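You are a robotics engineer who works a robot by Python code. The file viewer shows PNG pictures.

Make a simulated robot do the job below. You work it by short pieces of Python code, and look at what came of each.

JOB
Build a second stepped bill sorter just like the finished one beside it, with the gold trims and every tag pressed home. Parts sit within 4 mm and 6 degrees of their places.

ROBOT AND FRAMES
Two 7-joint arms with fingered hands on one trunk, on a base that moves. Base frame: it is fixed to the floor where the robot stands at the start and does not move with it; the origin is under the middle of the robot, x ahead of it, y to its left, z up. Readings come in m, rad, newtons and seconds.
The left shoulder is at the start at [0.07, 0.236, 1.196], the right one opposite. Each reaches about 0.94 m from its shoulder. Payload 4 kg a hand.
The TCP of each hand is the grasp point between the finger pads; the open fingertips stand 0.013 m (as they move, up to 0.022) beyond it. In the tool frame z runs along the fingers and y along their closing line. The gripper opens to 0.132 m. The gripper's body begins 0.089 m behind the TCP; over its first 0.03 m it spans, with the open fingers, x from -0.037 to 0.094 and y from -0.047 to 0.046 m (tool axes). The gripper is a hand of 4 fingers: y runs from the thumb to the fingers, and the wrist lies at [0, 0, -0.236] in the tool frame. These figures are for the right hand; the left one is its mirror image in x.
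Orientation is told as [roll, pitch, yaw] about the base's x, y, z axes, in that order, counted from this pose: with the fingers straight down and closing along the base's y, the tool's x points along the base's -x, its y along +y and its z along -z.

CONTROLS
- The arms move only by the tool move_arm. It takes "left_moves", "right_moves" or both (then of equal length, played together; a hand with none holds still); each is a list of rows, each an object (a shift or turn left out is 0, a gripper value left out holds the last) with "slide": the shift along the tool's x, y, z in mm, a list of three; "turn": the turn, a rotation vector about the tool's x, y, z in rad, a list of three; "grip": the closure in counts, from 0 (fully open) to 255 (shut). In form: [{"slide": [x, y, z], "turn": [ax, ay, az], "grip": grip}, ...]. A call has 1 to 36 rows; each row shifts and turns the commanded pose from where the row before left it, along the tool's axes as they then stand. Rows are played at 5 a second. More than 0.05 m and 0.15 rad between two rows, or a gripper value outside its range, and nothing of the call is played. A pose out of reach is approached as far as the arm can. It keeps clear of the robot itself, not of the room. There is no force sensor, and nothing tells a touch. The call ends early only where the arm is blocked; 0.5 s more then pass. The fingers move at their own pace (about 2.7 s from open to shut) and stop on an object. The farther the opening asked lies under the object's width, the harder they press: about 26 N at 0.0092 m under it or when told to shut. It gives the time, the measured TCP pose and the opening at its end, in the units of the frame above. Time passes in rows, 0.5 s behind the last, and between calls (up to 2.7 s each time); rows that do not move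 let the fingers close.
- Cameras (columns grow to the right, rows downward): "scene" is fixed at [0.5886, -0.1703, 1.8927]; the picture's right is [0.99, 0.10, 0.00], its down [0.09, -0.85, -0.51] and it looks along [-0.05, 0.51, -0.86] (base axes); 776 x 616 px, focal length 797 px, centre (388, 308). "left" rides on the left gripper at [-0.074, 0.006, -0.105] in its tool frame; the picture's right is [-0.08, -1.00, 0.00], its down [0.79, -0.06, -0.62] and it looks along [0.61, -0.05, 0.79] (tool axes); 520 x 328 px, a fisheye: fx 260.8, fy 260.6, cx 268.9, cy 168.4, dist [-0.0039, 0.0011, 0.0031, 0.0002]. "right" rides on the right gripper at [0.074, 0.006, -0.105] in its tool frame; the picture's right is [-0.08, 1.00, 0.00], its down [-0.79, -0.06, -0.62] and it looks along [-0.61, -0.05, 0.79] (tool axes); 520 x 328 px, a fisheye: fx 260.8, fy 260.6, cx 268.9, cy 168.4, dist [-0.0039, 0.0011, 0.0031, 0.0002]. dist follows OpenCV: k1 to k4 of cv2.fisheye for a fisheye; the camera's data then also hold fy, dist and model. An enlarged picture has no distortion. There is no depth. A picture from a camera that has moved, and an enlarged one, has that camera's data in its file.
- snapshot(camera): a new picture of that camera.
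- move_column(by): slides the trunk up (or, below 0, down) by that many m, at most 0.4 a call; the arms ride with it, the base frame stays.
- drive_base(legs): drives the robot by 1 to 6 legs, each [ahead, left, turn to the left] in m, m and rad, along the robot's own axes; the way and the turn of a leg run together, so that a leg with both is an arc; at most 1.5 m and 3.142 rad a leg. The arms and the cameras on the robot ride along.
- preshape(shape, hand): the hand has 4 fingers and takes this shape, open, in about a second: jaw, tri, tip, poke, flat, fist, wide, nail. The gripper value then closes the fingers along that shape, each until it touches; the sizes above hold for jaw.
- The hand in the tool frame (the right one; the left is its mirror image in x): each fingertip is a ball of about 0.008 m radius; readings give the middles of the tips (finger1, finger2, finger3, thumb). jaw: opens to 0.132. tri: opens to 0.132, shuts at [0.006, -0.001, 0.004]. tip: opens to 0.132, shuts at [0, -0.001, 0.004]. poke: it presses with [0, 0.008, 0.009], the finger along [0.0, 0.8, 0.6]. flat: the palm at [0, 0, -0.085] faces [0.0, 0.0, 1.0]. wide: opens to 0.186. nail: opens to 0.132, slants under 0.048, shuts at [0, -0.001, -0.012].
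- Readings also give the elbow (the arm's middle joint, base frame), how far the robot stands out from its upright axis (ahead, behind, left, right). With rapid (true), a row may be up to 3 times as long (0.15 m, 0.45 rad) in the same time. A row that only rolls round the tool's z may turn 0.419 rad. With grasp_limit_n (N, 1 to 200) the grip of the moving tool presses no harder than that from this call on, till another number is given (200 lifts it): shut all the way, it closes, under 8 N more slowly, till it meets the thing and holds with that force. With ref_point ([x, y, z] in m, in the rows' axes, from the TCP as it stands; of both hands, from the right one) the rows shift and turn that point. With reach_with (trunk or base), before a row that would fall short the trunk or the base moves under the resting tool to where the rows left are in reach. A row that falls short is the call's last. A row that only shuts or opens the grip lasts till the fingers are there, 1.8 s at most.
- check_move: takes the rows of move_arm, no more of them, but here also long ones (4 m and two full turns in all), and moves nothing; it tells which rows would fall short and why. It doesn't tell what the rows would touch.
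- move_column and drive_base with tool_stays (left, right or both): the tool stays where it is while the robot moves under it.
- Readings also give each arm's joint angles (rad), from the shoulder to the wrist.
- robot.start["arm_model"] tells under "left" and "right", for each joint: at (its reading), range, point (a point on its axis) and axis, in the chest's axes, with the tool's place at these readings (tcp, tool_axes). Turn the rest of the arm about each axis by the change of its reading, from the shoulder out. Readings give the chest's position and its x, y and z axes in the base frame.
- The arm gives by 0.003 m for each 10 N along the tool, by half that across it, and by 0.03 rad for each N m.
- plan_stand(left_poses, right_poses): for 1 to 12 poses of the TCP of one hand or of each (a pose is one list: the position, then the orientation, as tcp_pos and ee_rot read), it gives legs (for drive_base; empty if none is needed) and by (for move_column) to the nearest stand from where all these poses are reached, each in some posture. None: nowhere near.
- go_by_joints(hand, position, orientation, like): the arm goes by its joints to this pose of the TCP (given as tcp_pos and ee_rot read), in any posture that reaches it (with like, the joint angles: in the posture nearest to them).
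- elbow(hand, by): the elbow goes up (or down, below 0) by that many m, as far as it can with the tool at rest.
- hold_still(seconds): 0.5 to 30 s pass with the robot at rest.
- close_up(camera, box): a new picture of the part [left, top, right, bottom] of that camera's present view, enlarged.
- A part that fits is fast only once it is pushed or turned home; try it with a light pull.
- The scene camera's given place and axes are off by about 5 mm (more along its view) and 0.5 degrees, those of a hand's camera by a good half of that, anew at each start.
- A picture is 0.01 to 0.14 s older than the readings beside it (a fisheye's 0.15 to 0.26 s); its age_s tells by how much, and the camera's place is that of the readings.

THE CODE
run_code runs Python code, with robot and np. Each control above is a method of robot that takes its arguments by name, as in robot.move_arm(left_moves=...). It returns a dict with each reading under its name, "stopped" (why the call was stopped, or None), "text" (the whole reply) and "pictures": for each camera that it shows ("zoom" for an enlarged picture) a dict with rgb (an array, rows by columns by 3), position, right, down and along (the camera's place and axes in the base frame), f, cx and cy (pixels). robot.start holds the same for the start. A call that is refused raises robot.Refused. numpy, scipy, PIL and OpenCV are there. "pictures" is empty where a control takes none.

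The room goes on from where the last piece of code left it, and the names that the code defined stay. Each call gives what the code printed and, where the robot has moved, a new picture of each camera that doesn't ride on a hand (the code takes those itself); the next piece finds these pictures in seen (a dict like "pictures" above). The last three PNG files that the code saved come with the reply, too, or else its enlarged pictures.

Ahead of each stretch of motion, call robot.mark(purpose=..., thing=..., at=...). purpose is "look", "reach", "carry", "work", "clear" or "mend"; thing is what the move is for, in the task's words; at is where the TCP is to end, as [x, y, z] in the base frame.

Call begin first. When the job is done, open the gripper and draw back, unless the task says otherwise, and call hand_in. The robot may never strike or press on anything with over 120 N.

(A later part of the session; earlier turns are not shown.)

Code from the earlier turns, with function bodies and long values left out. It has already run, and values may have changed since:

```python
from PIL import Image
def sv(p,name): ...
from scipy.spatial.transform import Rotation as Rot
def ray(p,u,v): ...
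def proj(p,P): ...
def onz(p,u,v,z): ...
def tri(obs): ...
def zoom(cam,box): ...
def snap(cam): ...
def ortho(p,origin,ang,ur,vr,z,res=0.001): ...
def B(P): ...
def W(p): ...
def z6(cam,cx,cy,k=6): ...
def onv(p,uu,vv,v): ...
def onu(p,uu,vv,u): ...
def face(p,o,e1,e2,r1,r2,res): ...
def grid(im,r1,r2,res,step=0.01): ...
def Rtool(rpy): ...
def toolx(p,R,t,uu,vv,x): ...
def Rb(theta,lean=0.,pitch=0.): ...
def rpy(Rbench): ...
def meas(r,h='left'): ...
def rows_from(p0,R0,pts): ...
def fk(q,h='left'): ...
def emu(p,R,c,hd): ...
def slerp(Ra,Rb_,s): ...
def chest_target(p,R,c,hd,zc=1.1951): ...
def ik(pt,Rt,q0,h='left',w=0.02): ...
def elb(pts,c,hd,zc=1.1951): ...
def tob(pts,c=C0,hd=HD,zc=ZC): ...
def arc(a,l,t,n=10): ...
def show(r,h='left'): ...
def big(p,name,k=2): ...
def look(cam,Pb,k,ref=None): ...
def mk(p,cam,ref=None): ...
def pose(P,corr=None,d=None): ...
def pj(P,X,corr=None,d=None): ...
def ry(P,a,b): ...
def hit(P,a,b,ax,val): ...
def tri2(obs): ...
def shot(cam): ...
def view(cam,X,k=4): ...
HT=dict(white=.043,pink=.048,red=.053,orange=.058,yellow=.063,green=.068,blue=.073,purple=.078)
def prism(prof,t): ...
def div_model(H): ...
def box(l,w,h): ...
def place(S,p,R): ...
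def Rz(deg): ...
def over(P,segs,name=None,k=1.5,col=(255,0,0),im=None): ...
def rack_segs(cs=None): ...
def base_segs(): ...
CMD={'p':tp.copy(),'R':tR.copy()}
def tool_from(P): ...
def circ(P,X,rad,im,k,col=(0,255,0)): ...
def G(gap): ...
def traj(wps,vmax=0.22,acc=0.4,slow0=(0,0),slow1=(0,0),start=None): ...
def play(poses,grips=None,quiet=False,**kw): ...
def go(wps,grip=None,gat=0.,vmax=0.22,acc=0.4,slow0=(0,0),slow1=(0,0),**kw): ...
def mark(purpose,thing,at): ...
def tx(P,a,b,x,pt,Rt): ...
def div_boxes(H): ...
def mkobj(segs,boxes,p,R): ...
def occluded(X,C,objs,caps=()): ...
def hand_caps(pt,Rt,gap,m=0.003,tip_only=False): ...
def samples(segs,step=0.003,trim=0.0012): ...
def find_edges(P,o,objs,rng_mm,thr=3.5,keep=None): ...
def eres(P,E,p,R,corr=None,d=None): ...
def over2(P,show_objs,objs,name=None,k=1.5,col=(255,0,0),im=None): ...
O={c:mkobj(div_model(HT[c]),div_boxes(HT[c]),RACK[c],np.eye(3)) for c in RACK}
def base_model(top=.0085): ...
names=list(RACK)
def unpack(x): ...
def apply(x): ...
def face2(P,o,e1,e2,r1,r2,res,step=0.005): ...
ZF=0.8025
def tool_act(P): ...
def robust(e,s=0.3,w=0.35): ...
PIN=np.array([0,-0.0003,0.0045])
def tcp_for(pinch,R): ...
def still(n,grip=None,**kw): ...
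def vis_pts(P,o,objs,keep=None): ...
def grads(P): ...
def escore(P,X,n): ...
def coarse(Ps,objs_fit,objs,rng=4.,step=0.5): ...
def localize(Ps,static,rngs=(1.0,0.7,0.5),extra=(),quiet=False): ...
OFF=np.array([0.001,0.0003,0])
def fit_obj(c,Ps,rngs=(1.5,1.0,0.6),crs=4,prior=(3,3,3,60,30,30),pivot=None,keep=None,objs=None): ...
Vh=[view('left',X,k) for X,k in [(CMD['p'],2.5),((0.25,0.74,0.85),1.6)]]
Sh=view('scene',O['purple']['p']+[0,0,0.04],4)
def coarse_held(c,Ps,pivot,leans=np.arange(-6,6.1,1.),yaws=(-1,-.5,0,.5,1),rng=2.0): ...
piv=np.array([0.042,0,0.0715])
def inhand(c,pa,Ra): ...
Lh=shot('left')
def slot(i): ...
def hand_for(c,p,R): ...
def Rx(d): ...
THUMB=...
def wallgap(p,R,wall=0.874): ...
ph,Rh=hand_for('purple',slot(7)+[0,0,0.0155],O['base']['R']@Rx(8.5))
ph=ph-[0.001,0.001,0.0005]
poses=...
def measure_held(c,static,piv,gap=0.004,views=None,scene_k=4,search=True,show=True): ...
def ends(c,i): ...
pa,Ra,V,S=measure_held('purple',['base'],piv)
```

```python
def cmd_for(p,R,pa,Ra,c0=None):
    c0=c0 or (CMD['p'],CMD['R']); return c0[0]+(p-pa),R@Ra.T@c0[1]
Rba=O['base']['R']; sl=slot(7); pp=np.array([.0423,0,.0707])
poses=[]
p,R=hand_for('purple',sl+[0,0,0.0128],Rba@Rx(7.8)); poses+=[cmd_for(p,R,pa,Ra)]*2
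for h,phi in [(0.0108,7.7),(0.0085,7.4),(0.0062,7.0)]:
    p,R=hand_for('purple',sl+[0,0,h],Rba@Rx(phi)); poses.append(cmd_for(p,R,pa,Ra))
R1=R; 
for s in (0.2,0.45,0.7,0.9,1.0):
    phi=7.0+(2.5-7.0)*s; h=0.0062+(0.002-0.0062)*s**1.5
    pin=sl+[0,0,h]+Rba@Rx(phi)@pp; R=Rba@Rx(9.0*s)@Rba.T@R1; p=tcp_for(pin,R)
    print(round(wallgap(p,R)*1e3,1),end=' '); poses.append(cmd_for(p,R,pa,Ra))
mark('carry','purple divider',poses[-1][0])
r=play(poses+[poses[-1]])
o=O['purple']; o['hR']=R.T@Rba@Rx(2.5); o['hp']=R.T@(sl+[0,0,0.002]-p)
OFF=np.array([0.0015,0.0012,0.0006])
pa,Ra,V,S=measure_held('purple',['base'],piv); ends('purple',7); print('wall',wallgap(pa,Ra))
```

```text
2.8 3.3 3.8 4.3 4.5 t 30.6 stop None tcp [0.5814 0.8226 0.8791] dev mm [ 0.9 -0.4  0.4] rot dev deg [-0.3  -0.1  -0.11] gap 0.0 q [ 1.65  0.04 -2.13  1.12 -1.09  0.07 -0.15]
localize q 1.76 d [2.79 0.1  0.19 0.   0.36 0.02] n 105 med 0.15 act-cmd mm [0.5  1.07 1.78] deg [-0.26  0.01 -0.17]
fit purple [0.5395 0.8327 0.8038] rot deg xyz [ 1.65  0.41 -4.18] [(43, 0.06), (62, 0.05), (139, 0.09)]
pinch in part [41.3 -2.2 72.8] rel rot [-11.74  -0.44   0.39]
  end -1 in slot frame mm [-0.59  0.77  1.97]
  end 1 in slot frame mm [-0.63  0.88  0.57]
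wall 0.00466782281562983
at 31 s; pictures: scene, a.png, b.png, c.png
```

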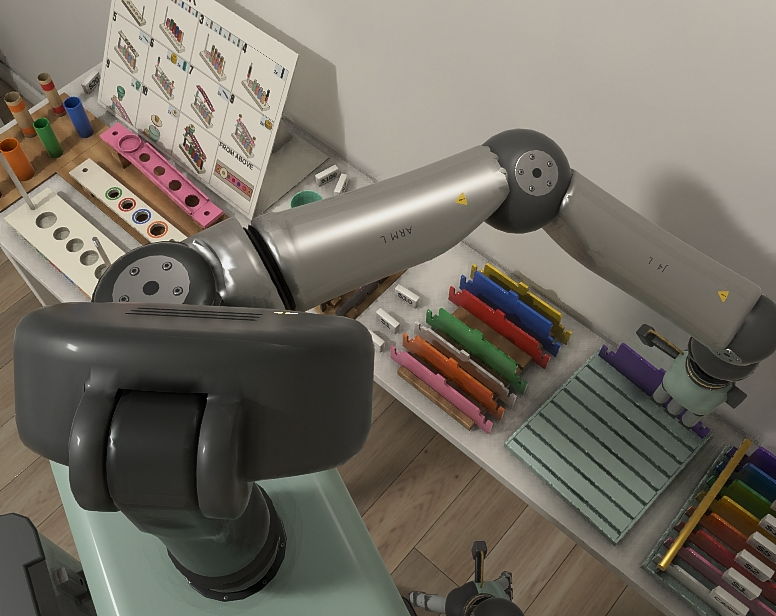

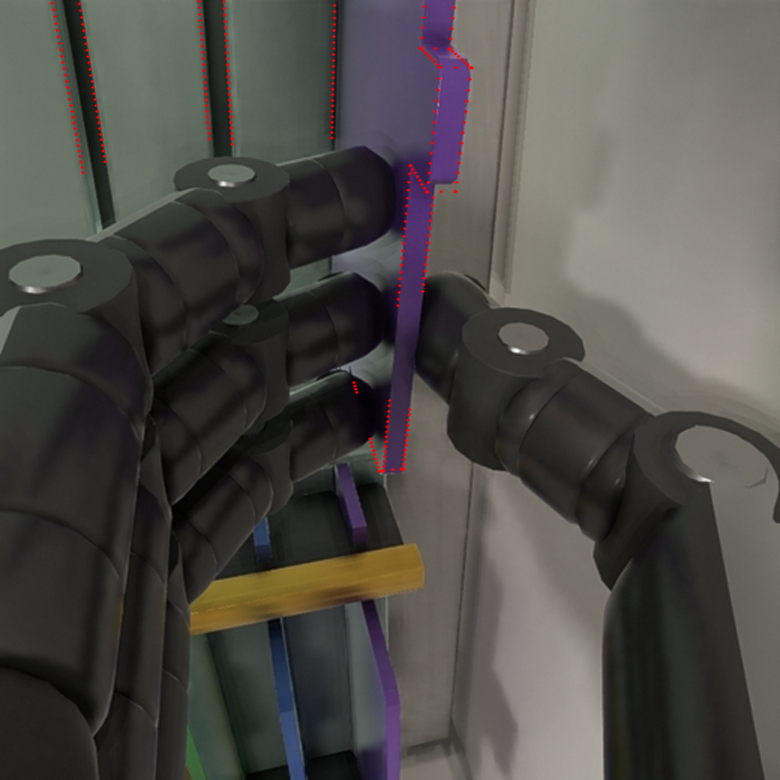

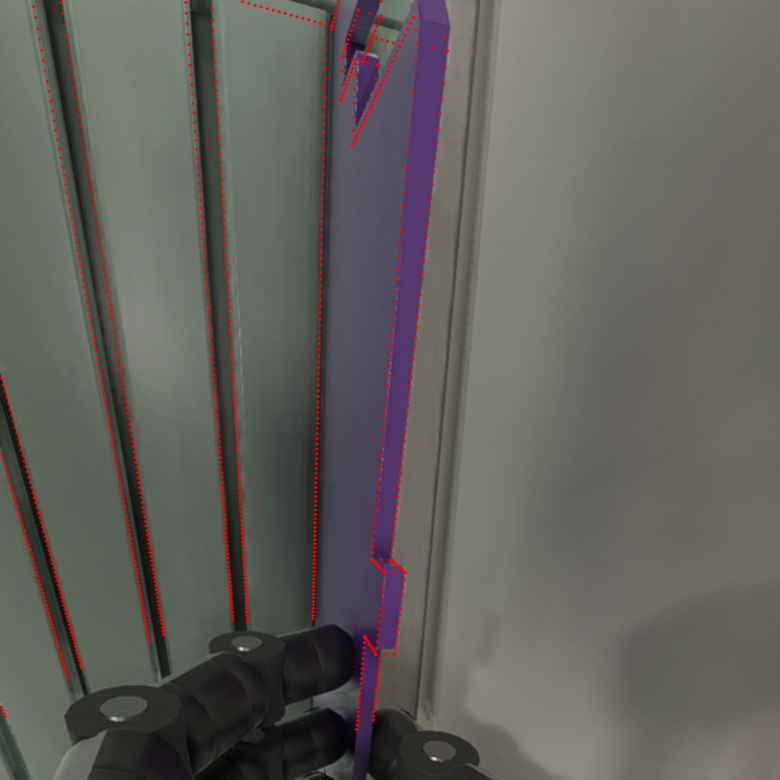

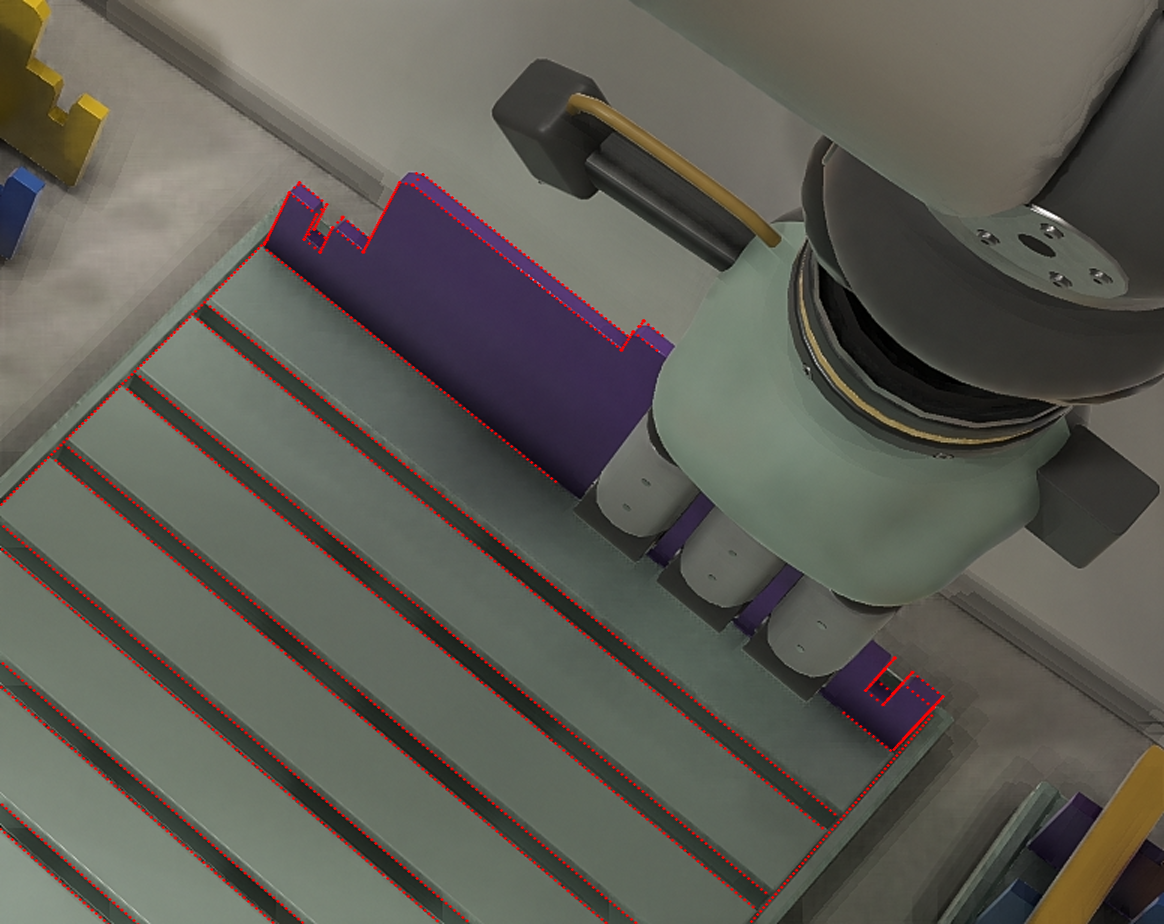

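```python
def grasp_pose(c,off,d,lam):
    Rg=O[c]['R']@Rb(180,lam); pin=O[c]['p']+O[c]['R']@[off,0,HT[c]-d]; return tcp_for(pin,Rg),Rg
def minwall(poses,extra=0.003): return round(min(wallgap(p+OFF,R) for p,R in poses)*1e3-extra*1e3,1)
OFF=np.array([0.001,0.001,0.0007])
pg,Rg=grasp_pose('blue',-0.041,0.006,2); pre=pg+[0,0,0.017]-OFF
mark('clear','purple divider',CMD['p']+[0,-0.005,0.035])
p0_,R0c=CMD['p'].copy(),CMD['R'].copy()
poses,fr=traj([(p0_+[0,-0.002,0.036],R0c,0.014),(np.array([0.42,0.797,0.925]),Rg,0.05),(pre+[0,0,0.03],Rg,0.025),(pre,Rg)],vmax=0.22,slow0=(0.012,0.04),slow1=(0.012,0.04))
print(len(poses),minwall(poses,0.002))
r=play([(p0_,R0c)]*2+poses[:5],[G(0.009)]*7)
mark('reach','blue divider',pg)
r=play(poses[5:]+[poses[-1]],[G(0.011)]*(len(poses)-4))
O['purple']['p']=slot(7); O['purple']['R']=Rba.copy()
INRACK=[c for c in names if c!='purple']
def pre_look(c,static,gap=0.011):
    V=[view('left',X,k) for X,k in [(CMD['p']+CMD['R']@[0.01,0,0.0],2.5),(CMD['p']+CMD['R']@[-0.06,0,0.05],2.0)]]
    for P in V: P['caps']=hand_caps(*tool_from(P),gap,0.002)
    pa,Ra=localize(V,static); return pa,Ra,V
pa,Ra,V=pre_look('blue',INRACK)
im=over2(V[0],[O[c] for c in INRACK+['base','purple']],O.values())
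for t_,rad in zip(pa+np.array(r['left_fingertips'])@Ra.T,[.008,.008,.008,.0095]): circ(V[0],t_,rad,im,1.5)
Image.fromarray(im).save('a.png')
S=view('scene',O['base']['p']+[0,0,0.02],3.2); over2(S,[O['base'],O['purple']],O.values(),'b.png');
```

```text
14 3.3
t 33.5 stop None tcp [0.5087 0.8092 0.9194] dev mm [-0.4 -1.1  0.1] rot dev deg [-0.03 -0.19  0.02] gap 0.0077 q [ 1.75  0.28 -2.08  1.4  -1.14  0.1  -0.11]
t 36.2 stop None tcp [0.2597 0.7949 0.8903] dev mm [-1.  -0.9  0.1] rot dev deg [ 0.06 -0.06  0.34] gap 0.0087 q [ 1.78  0.92 -2.16  1.74 -1.13  0.02 -0.4 ]
localize q 1.73 d [ 1.44  0.01 -0.16  0.41 -0.55  0.66] n 518 med 0.08 act-cmd mm [-0.75  1.35  0.52] deg [0.12 0.01 0.15]
at 36 s; pictures: scene, a.png, b.png
```

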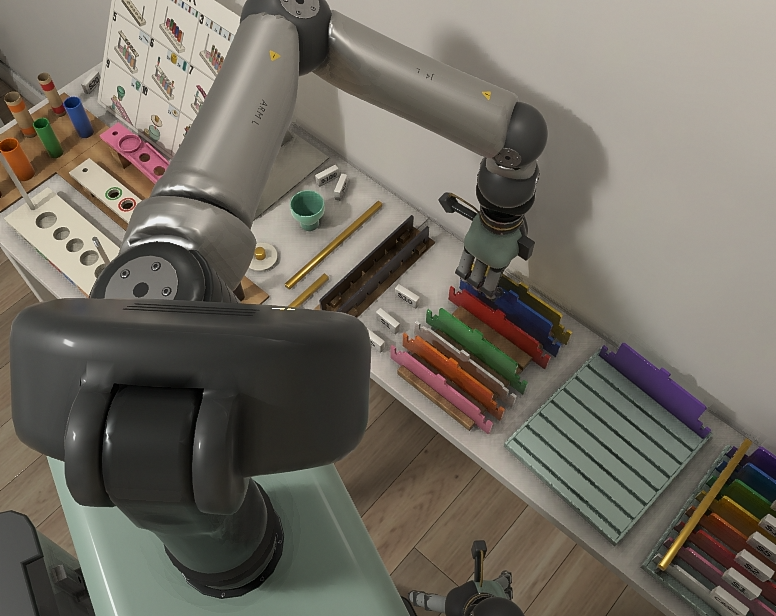

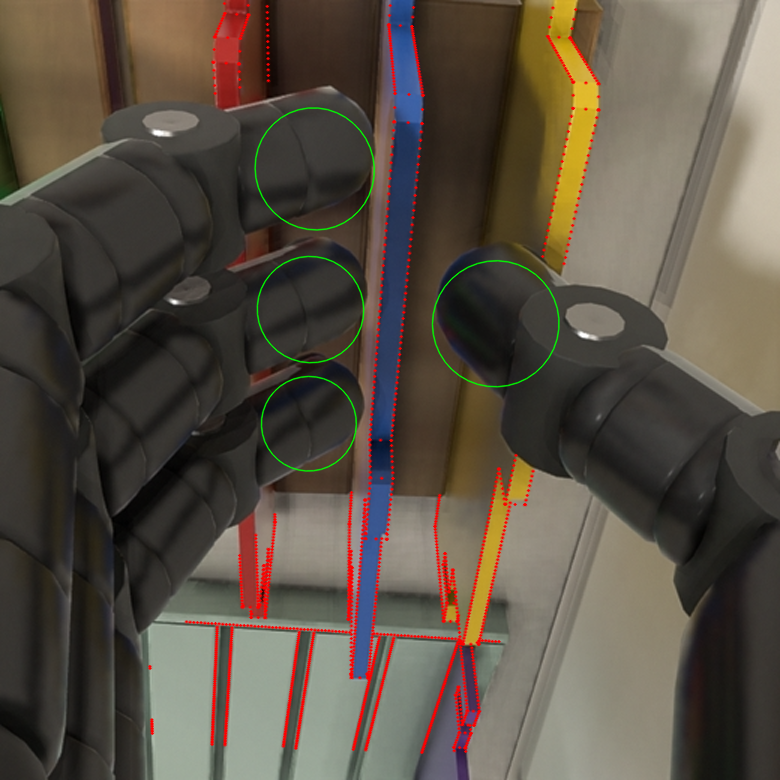

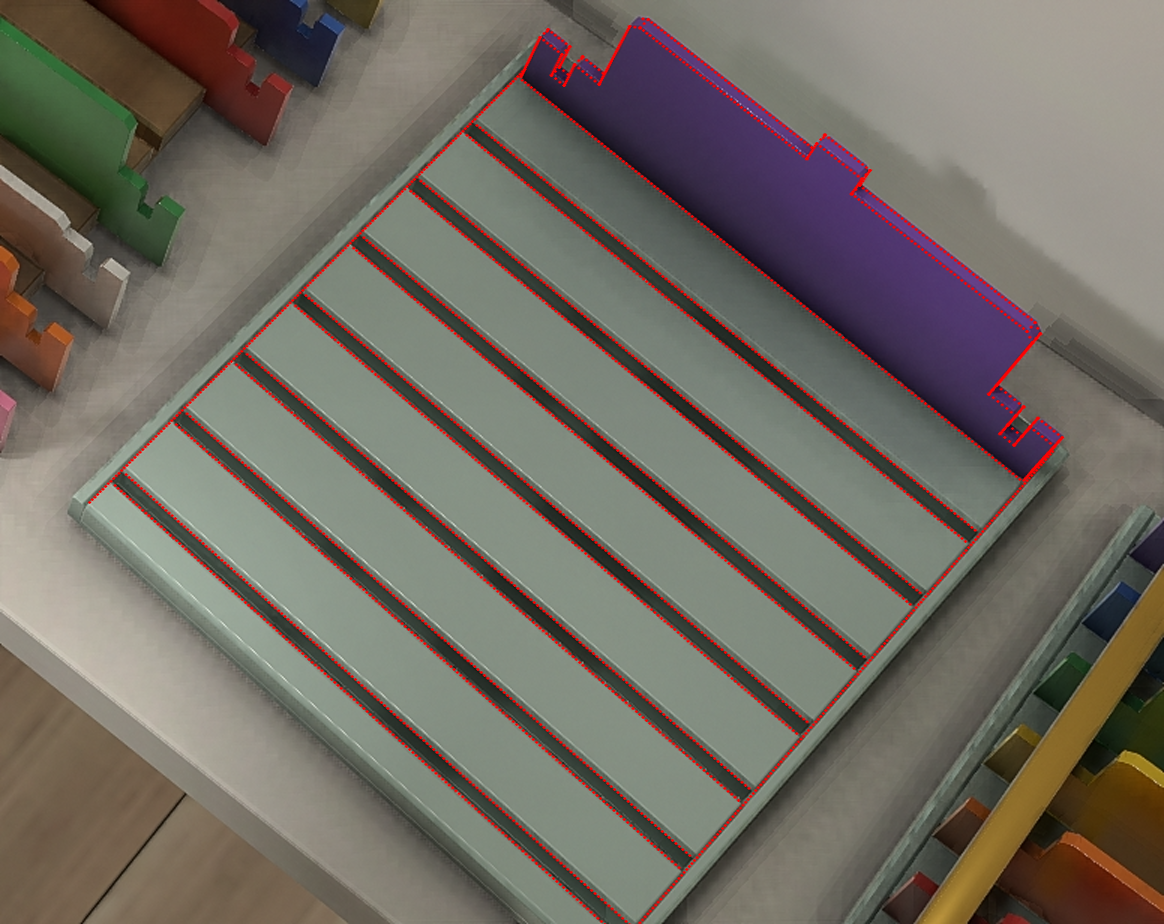

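```python
def refit_base(extra=(),k=3.2,caps=None):
    S=view('scene',O['base']['p']+[0,0,0.02],k)
    if caps: S['caps']=caps
    o=O['base']; p0=o['p'].copy(); R0=o['R'].copy()
    fit_obj('base',[S],rngs=(1.2,0.8,0.6),crs=0,prior=(3,3,0.001,0.001,0.001,20)); print('  base moved',np.round((o['p']-p0)*1e3,2))
    for c,i in PLACED.items():
        O[c]['p']=slot(i); O[c]['R']=o['R'].copy()
        if c in extra:
            fit_obj(c,[S],rngs=(1.2,0.8,0.6),crs=0,prior=(1,0.15,0.3,30,3,2),pivot=(0,0,0.002),keep=lambda X:X[:,2]>0.013)
            print('   ',c,'in slot',np.round(o['R'].T@(O[c]['p']-slot(i))*1e3,2),np.round(Rot.from_matrix(o['R'].T@O[c]['R']).as_euler('xyz',degrees=True),2))
    return S
PLACED={'purple':7}
refit_base(['purple'])
def hand_spheres(g,tips_x=(-.023,0,.023)):
    S=[]
    def chain(ch,rs):
        for i in range(len(ch)-1):
            for s in np.linspace(0,1,5): S.append(np.r_[np.array(ch[i])*(1-s)+np.array(ch[i+1])*s,rs[i]*(1-s)+rs[i+1]*s])
    f=g/0.132
    for x_ in tips_x: chain([(x_,.008+g/2,.005),(x_,.025+.42*g-.02*f*f,-.004-.018*f*f),(x_,.039+.3*g-.029*f*f,-.036-.016*f*f),(x_,.028,-.088)],[.008,.0085,.0095,.01])
    chain([(0,-.009-g/2,.0035),(0,-.0225-.42*g+.014*f*f,-.0076-.012*f*f),(0,-.0445-.3*g+.033*f*f,-.036-.011*f*f),(0,-.03,-.085)],[.0095,.01,.0105,.012])
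    S+=[[0,.008,-.112,.038],[0,-.008,-.112,.038],[-.078,.006,-.112,.02],[0,0,-.18,.04],[0,0,-.236,.042]]
    return np.array(S)
def boxdist(X,o):
    x=(X-o['p'])@o['R']; return np.min([np.linalg.norm(np.maximum(np.maximum(a-x,x-b),0),axis=1) for a,b in o['boxes']],0)
def clearance(poses,g,held=None,skip=(),off=None,sub=3,tips_x=(-.023,0,.023)):
    off=OFF if off is None else off; HS=hand_spheres(g,tips_x); worst={}
    seq=[poses[0]]+[(a[0]+(b[0]-a[0])*s,slerp(a[1],b[1],s)) for a,b in zip(poses[:-1],poses[1:]) for s in np.linspace(0,1,sub+1)[1:]]
    if held: Hl=samples(O[held]['segs'],0.006)[0]@O[held]['hR'].T+O[held]['hp']
    for p,R in seq:
        X=HS[:,:3]@R.T+p+off
        worst['wall']=min(worst.get('wall',1),(0.874-X[:,1]-HS[:,3]).min())
        for c,o in O.items():
            if c==held or c in skip or not o['boxes']: continue
            worst[c]=min(worst.get(c,1),(boxdist(X,o)-HS[:,3]).min())
            if held: worst['held-'+c]=min(worst.get('held-'+c,1),boxdist(Hl@R.T+p+off,o).min())
    return {k:round(v*1e3,1) for k,v in worst.items() if v<0.008}
def predict_inhand(c,off,d,rel=2.5):
    Rh=Rb(180); Rp=Rx(rel); O[c]['hR']=Rh.T@Rp; O[c]['hp']=PIN-O[c]['hR']@np.array([off,0,HT[c]-d]); O[c]['piv']=np.array([off,0,HT[c]-d])
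def grasp_div(c,off,d,lam,pa,Ra,limit=8):
    pg,Rg=grasp_pose(c,off,d,lam); pc,Rc=cmd_for(pg,Rg,pa,Ra)
    poses,_=traj([(pc+[0,0,0.011],Rc,0.003),(pc,Rc)],vmax=0.04)
    print('grasp clearance',clearance(poses,0.0095,skip=[c],off=pa-CMD['p']))
    mark('reach',c+' divider',pg)
    r=play(poses+[poses[-1]]*2,[None]*len(poses)+[255,255],grasp_limit_n=limit); predict_inhand(c,off,d+0.0005); return r
def carry_poses(c,i,lift,phi=6,via=None):
    ph,Rh=hand_for(c,slot(i)+[0,0,0.0155],O['base']['R']@Rx(phi)); ph=ph-OFF
    p0=CMD['p']; z=p0[2]+lift
    top=np.array([ph[0],ph[1]-0.002,max(z,ph[2]+0.012)])
    wps=[(p0+[0,0,lift],CMD['R'],min(0.02,lift-0.014))]+(via or [])+[(top,Rh,min(0.03,top[2]-ph[2]-0.003)),(ph,Rh)]
    return traj(wps,vmax=0.2,slow0=(0.010,0.035),slow1=(0.008,0.04))[0]
r=grasp_div('blue',-0.041,0.006,2,pa,Ra)
poses=carry_poses('blue',6,0.028); print(len(poses),clearance(poses[2:],0.0,'blue'))
mark('carry','blue divider',poses[-1][0]-[0,0,0.011])
r=play(poses+[poses[-1]]); INRACK.remove('blue')
pa,Ra,V,S=measure_held('blue',['base','purple'],O['blue']['piv']); ends('blue',6)
```

```text
fit base [0.5332 0.7341 0.804 ] rot deg xyz [ 0.    0.   -4.17] [(497, 0.09)]
  base moved [0.36 0.   0.  ]
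fit purple [0.5401 0.8319 0.8026] rot deg xyz [-0.37 -0.06 -4.17] [(226, 0.1)]
    purple in slot [-0.24  0.01  0.07] [-0.37 -0.06  0.  ]
grasp clearance {'red': np.float64(5.1), 'yellow': np.float64(3.7)}
t 38.3 stop None tcp [0.2623 0.7955 0.8726] dev mm [-0.1  0.  -0.8] rot dev deg [-0.05  0.06 -0.14] gap 0.0 q [ 1.74  0.9  -2.16  1.72 -1.09  0.01 -0.41]
11 {'held-base': np.float64(5.8)}
t 41.6 stop None tcp [0.4973 0.7977 0.8885] dev mm [ 1.4 -0.8  0.6] rot dev deg [ 0.04 -0.18 -0.13] gap 0.0 q [ 1.67  0.32 -2.04  1.36 -1.14  0.11 -0.21]
localize q 1.68 d [ 2.63  2.78  0.97 -0.54 -0.32  0.35] n 333 med 0.14 act-cmd mm [2.74 1.1  2.34] deg [ 0.1  -0.11 -0.07]
fit blue [0.5394 0.8051 0.8183] rot deg xyz [ 5.82 -0.57 -3.32] [(125, 0.12), (53, 0.11), (95, 0.1)]
pinch in part [-39.6  -0.4  68.3] rel rot [ 2.17 -0.63  0.92]
  end -1 in slot frame mm [ 0.97 -0.21 14.81]
  end 1 in slot frame mm [ 0.94  2.59 16.71]
at 42 s; pictures: scene, a.png, b.png, c.png
```

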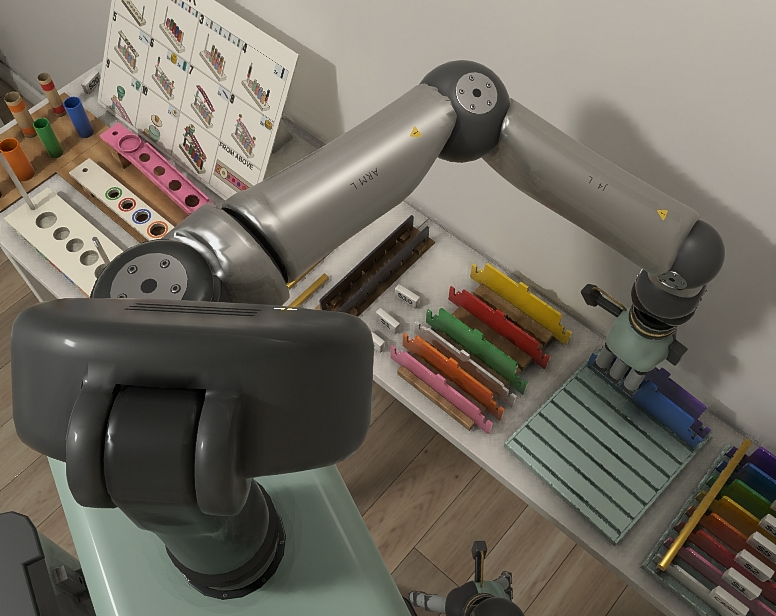

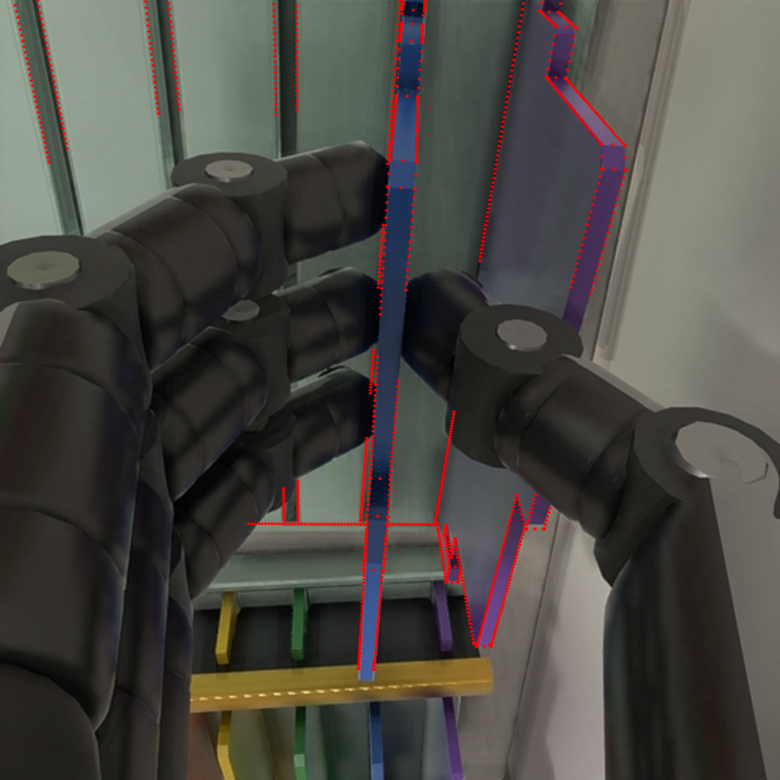

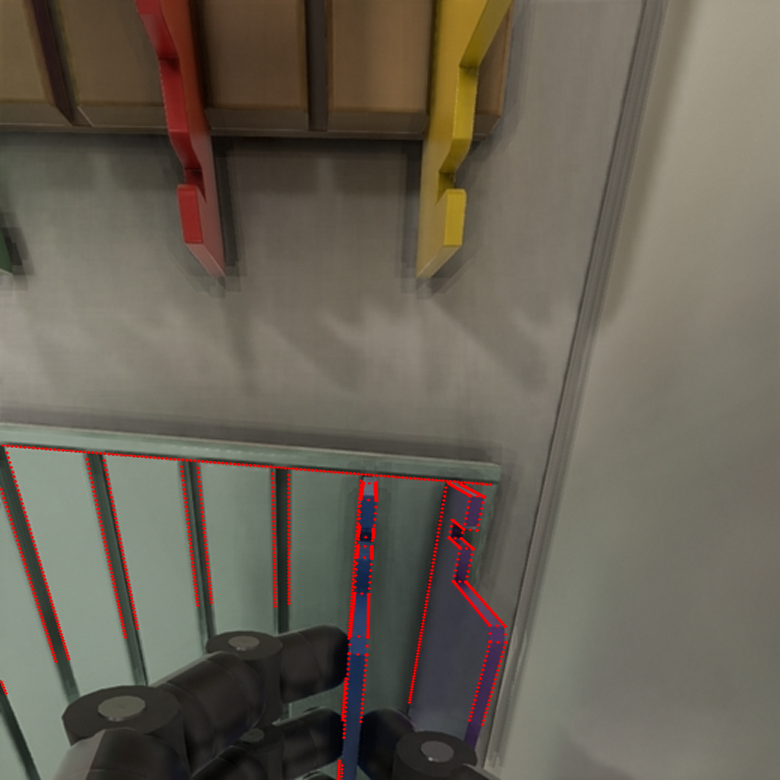

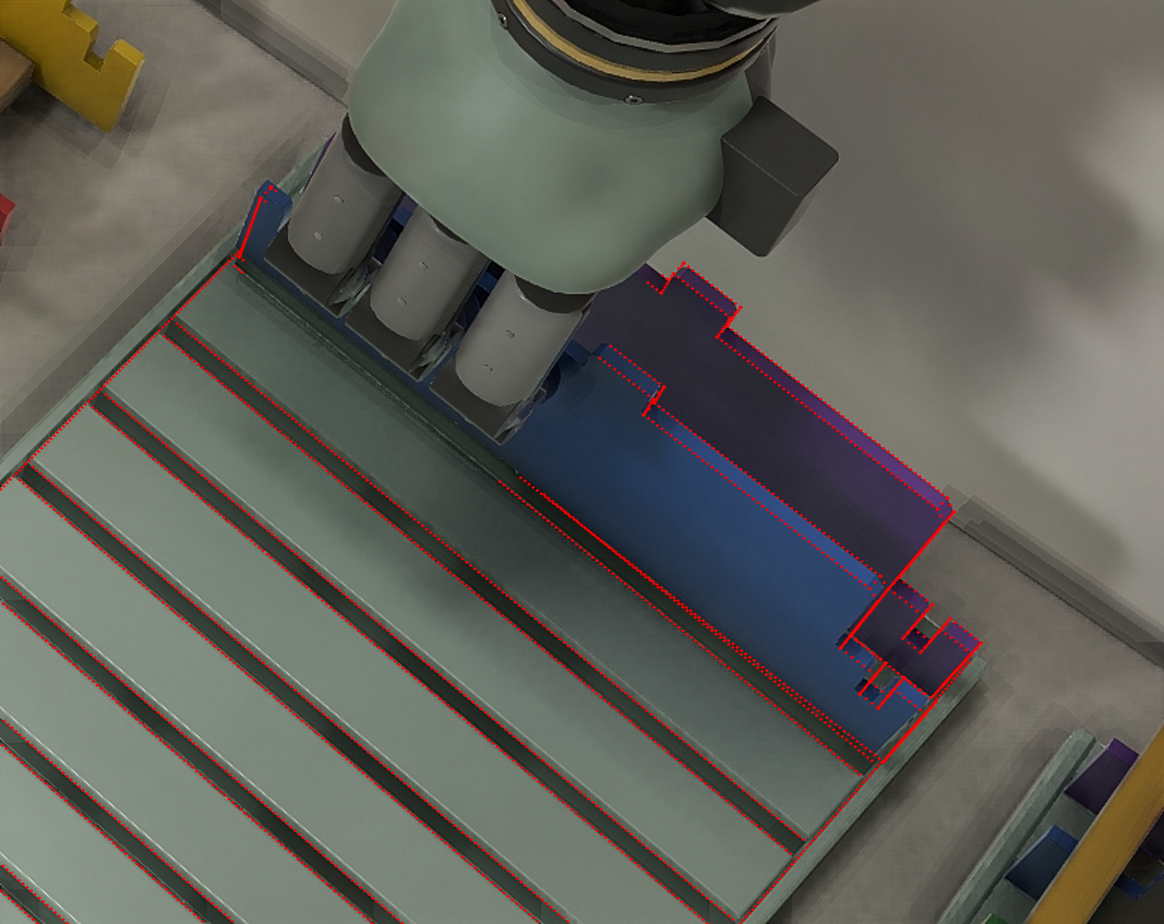

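```python
def coarse_len(c,Ps,axis=0,rng=4.):
    o=O[c]; objs=list(O.values()); Xl,Dl=samples(o['segs'],0.0015,0.0008); m=np.abs(Dl[:,axis])<0.5
    tmp=dict(o); tmp['smp']=(Xl[m],Dl[m]); a=np.arange(-rng,rng+.01,.25)*1e-3; T_=a[:,None]*o['R'][:,axis]; sc=0
    for P in Ps:
        X,n,_=vis_pts(P,tmp,objs)
        if len(X): sc=sc+escore(P,X[None]+T_[:,None],n)
    o['p']=o['p']+T_[np.argmax(sc)]; return a[np.argmax(sc)]*1e3
def refine_held(c,V,S,piv,pa,Ra):
    for _ in range(2):
        print('du',coarse_len(c,V+[S]),end=' ')
        fit_obj(c,V+[S],rngs=(1.0,0.7,0.5),crs=0,pivot=piv)
    inhand(c,pa,Ra)
S6=[view('scene',slot(6)+Rba@[s*0.06,0,0.03],6) for s in (-1,1)]
for P in S6: P['caps']=hand_caps(pa,Ra,0.0,0.001)
refine_held('blue',V+[S6[0]],S6[1],O['blue']['piv'],pa,Ra); ends('blue',6)
over2(V[0],[O['blue']],O.values(),'a.png'); over2(S6[0],[O['blue']],O.values(),'b.png'); over2(S6[1],[O['blue']],O.values(),'c.png');
```

```text
du -1.25 fit blue [0.5374 0.8055 0.8187] rot deg xyz [ 6.06  0.38 -3.16] [(128, 0.14), (61, 0.11), (58, 0.05), (142, 0.07)]
du 0.0 fit blue [0.5373 0.8055 0.8187] rot deg xyz [ 6.07  0.42 -3.15] [(128, 0.14), (61, 0.11), (58, 0.06), (143, 0.07)]
pinch in part [-38.8  -0.4  67.2] rel rot [2.49 0.34 1.09]
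  end -1 in slot frame mm [-1.08 -0.24 16.92]
  end 1 in slot frame mm [-1.12  3.12 15.53]
at 42 s; pictures: a.png, b.png, c.png
```

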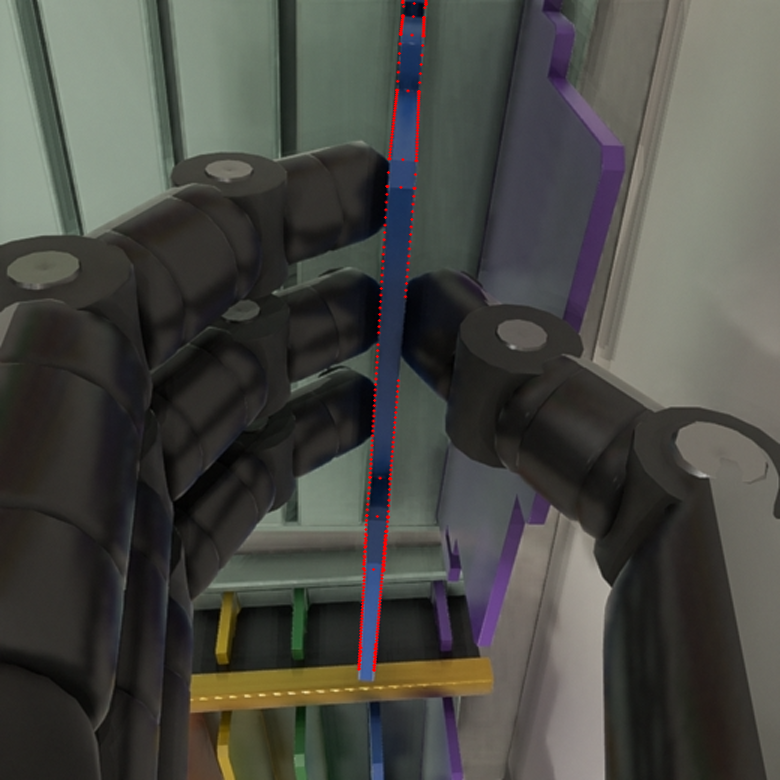

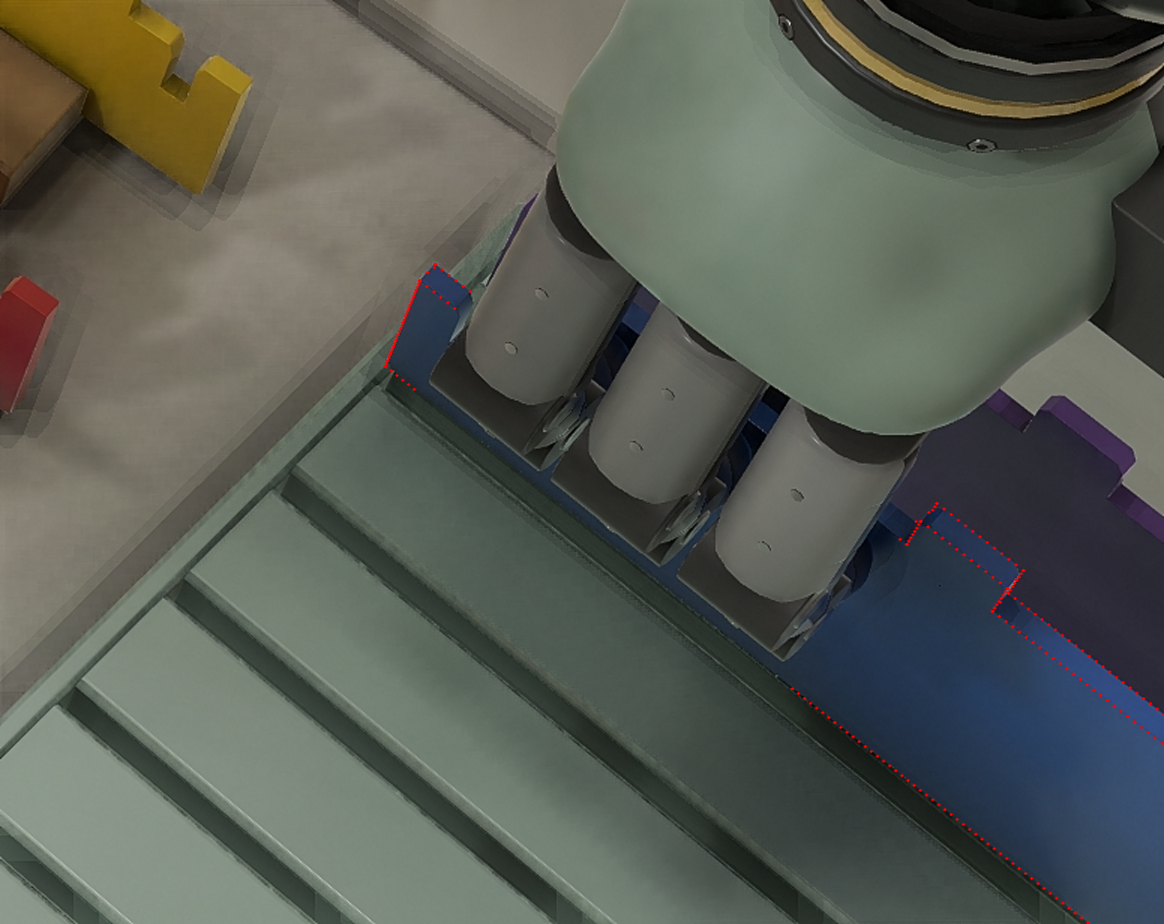

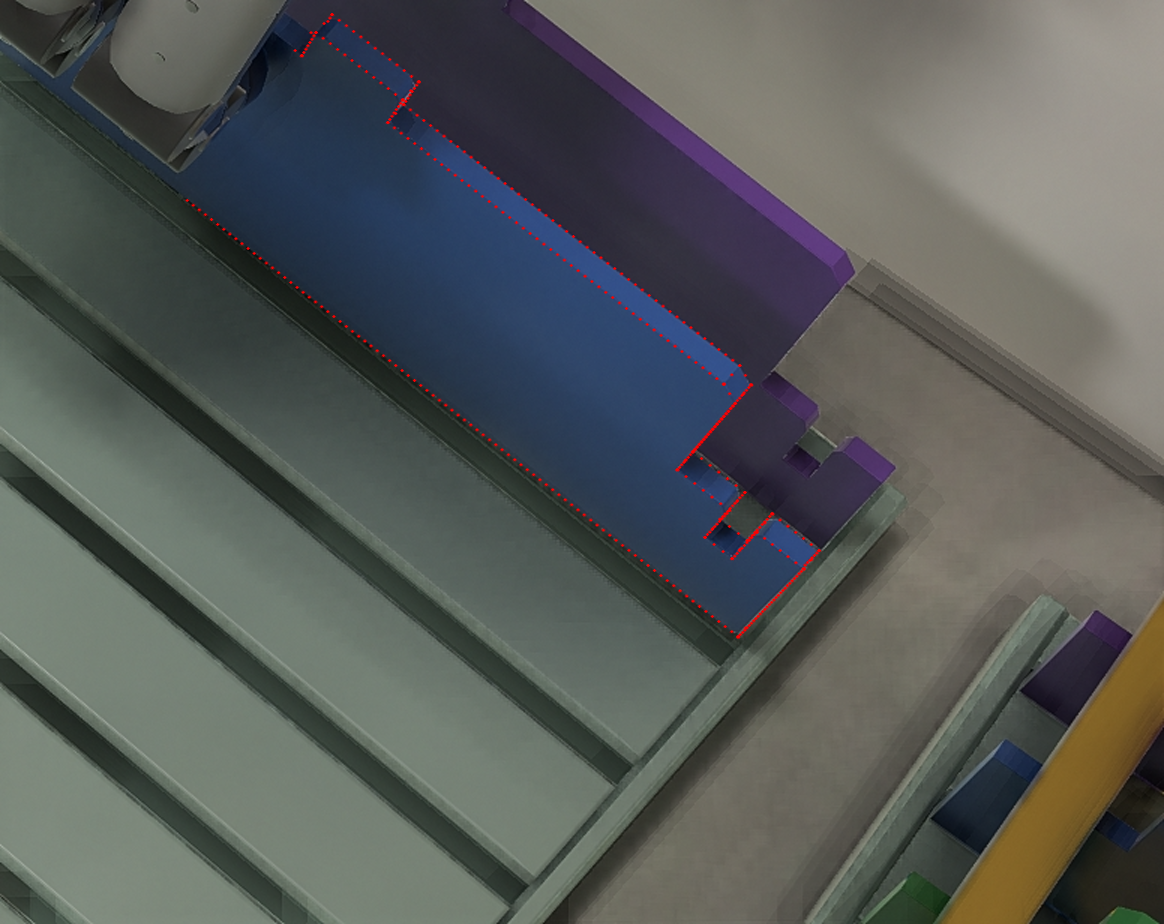

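```python
def insert_poses(c,i,pa,Ra,hf=0.0045,lam=12.5,phif=2.5):
    o=O[c]; Rba=O['base']['R']; sl=slot(i); pp=o['R'].T@(pa+Ra@PIN-o['p']); pp[1]=0
    e=Rot.from_matrix(Rba.T@o['R']).as_euler('xyz',degrees=True); phi0=e[0]; h0=o['p'][2]-ZF
    A=[]
    p,R=hand_for(c,sl+[0,0,max(0.0135,min(h0,0.0142))],Rba@Rx(phi0)); A+=[(p,R)]
    for h in (0.0128,0.0108,0.0085):
        A.append(hand_for(c,sl+[0,0,h],Rba@Rx(phi0)))
    R1=A[-1][1]; lam0=Rot.from_matrix(Rba.T@R1@Rb(180).T).as_euler('xyz',degrees=True)[0]
    for s in (0.25,0.6,0.9,1.0):
        phi=phi0+(phif-phi0)*s; h=0.0085+(hf-0.0085)*s
        pin=sl+[0,0,h]+Rba@Rx(phi)@pp; R=Rba@Rx((lam-lam0)*s)@Rba.T@R1; A.append((tcp_for(pin,R),R))
    print('insert clearance',clearance(A,0.0,skip=[c],off=np.zeros(3)),'open',clearance(A[-1:],0.007,skip=[c],off=np.zeros(3)))
    p,R=A[-1]; o['hR']=R.T@Rba@Rx(phif); o['hp']=R.T@(sl+[0,0,hf]-p)
    return [cmd_for(p,R,pa,Ra) for p,R in A]
def measure_held(c,static,i,gap=0.0,search=True,show=True,leans=np.arange(-3,3.1,1)):
    o=O[c]; piv=o['piv']
    V=[view('left',X,k) for X,k in [(CMD['p']+CMD['R']@[0.012,0,0.0],2.2),(CMD['p']+CMD['R']@[-0.055,0,0.05],2.5)]]
    for P in V: P['caps']=hand_caps(*tool_from(P),gap,0.002)
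    o['p']=CMD['p']+OFF+CMD['R']@o['hp']; o['R']=CMD['R']@o['hR']
    pa,Ra=localize(V,static)
    o['p']=pa+Ra@o['hp']; o['R']=Ra@o['hR']
    S6=[view('scene',slot(i)+O['base']['R']@[s*0.055,0,0.03],6) for s in (-1,1)]
    for P in S6: P['caps']=hand_caps(pa,Ra,gap,0.001)
    if search: coarse_held(c,V+S6,piv,leans=leans,yaws=(-1,-.5,0,.5,1,1.5),rng=1.5)
    refine_held(c,V+[S6[0]],S6[1],piv,pa,Ra); ends(c,i)
    if show:
        a=over2(V[0],[o]+[O[s] for s in static],O.values(),k=616/520); b=over2(S6[0],[o],O.values(),k=1); d=over2(S6[1],[o],O.values(),k=1)
        Image.fromarray(np.hstack([a[:616],b,d])).save('a.png')
    return pa,Ra
poses=insert_poses('blue',6,pa,Ra); OFF=pa-CMD['p']
mark('carry','blue divider',poses[-1][0]+OFF)
r=play(poses+[poses[-1]])
pa,Ra=measure_held('blue',['base','purple'],6)
```

```text
insert clearance {'purple': np.float64(5.3)} open {'purple': np.float64(3.3)}
t 43.5 stop None tcp [0.4998 0.801  0.8783] dev mm [ 3.2 -0.5  2.2] rot dev deg [-0.21 -0.3   0.02] gap 0.0 q [ 1.66  0.35 -2.06  1.49 -1.08 -0.09 -0.14]
localize q 1.69 d [ 0.07  1.06  0.49 -0.17 -0.1   0.23] n 282 med 0.13 act-cmd mm [ 3.36 -0.3   4.21] deg [-0.19 -0.25 -0.13]
du 0.5 fit blue [0.5392 0.8038 0.81  ] rot deg xyz [ 2.88  0.38 -4.69] [(135, 0.13), (49, 0.13), (13, 0.19), (76, 0.19)]
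du -0.75 fit blue [0.5377 0.8039 0.8104] rot deg xyz [ 2.93  1.5  -4.4 ] [(145, 0.12), (63, 0.11), (30, 0.17), (76, 0.17)]
pinch in part [-39.1  -1.1  64.7] rel rot [-9.06  2.87  0.82]
  end -1 in slot frame mm [-0.62  0.33 10.39]
  end 1 in slot frame mm [-0.72 -0.45  5.42]
at 44 s; pictures: scene
```

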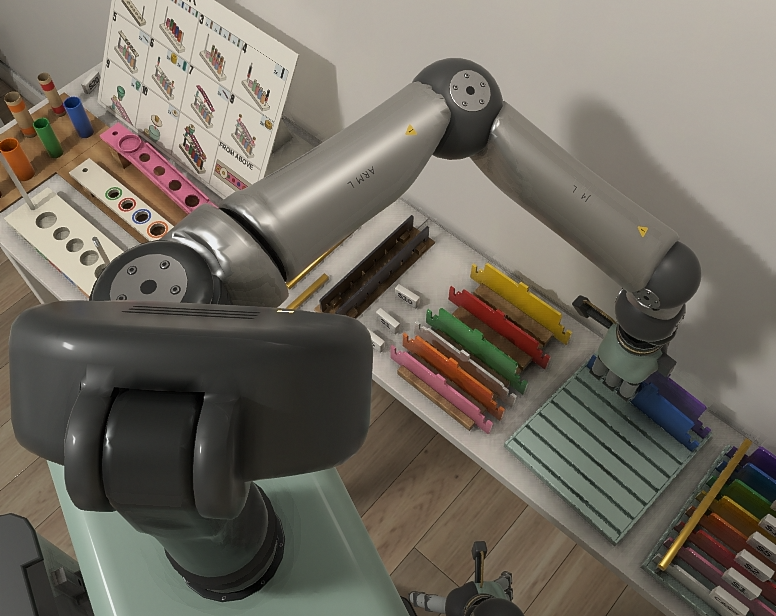

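```python
S6=[view('scene',slot(6)+Rba@[s*0.075,0,0.02],6) for s in (-1,1)]
for P in S6: P['caps']=hand_caps(pa,Ra,0.0,0.001)
Vn=view('left',slot(6)+Rba@[-0.085,0,0.025],4); Vn['caps']=hand_caps(*tool_from(Vn),0,0.002)
Vn['d']=np.array([0.07,1.06,0.49,-0.17,-0.1,0.23])*1e-3
over2(Vn,[O['blue'],O['base'],O['purple']],O.values(),'a.png'); over2(S6[0],[O['blue']],O.values(),'b.png'); over2(S6[1],[O['blue']],O.values(),'c.png');
print(r['text'])
```

```text
time: 43.5
left_tcp_pos: [0.872, 0.3619, 0.8783]
left_ee_rot: [-0.213, 0.01, 2.431]
left_finger_gap: 0.0
left_shape: jaw
left_fingertips: [[-0.0229, 0.0077, 0.0045], [0.0, 0.0069, 0.0045], [0.0233, 0.008, 0.0067], [-0.0004, -0.0099, 0.0035]]
left_joint angles: [1.658, 0.347, -2.058, 1.489, -1.08, -0.093, -0.141]
left_elbow: [0.5904, 0.4167, 1.3103]
right_tcp_pos: [0.675, 0.0985, 0.577]
right_ee_rot: [-0.092, 0.379, -1.427]
right_finger_gap: 0.1321
right_shape: jaw
right_fingertips: [[0.0231, 0.0741, 0.0054], [0.0, 0.0733, 0.0048], [-0.0234, 0.0745, 0.0052], [0.0003, -0.0749, 0.0039]]
right_joint angles: [-0.204, 0.119, -0.499, 1.456, -0.492, -0.899, 1.363]
right_elbow: [0.5956, -0.2837, 0.948]
left joints allow a turn about the tool's z of: [3.142, -3.316]
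trunk travel left (down, up): [-0.77, 0.17]
robot x, y, heading: [0.4329, -0.0765, 0.582]
stands out: [0.66, 0.288, 0.408, 0.335]
chest position: [0.4324, -0.0783, 1.2905]
chest axes: [[0.8374, 0.5466, -0.0022], [-0.5466, 0.8374, 0.0005], [0.0022, 0.0008, 1.0]]
at 44 s; pictures: a.png, b.png, c.png
```

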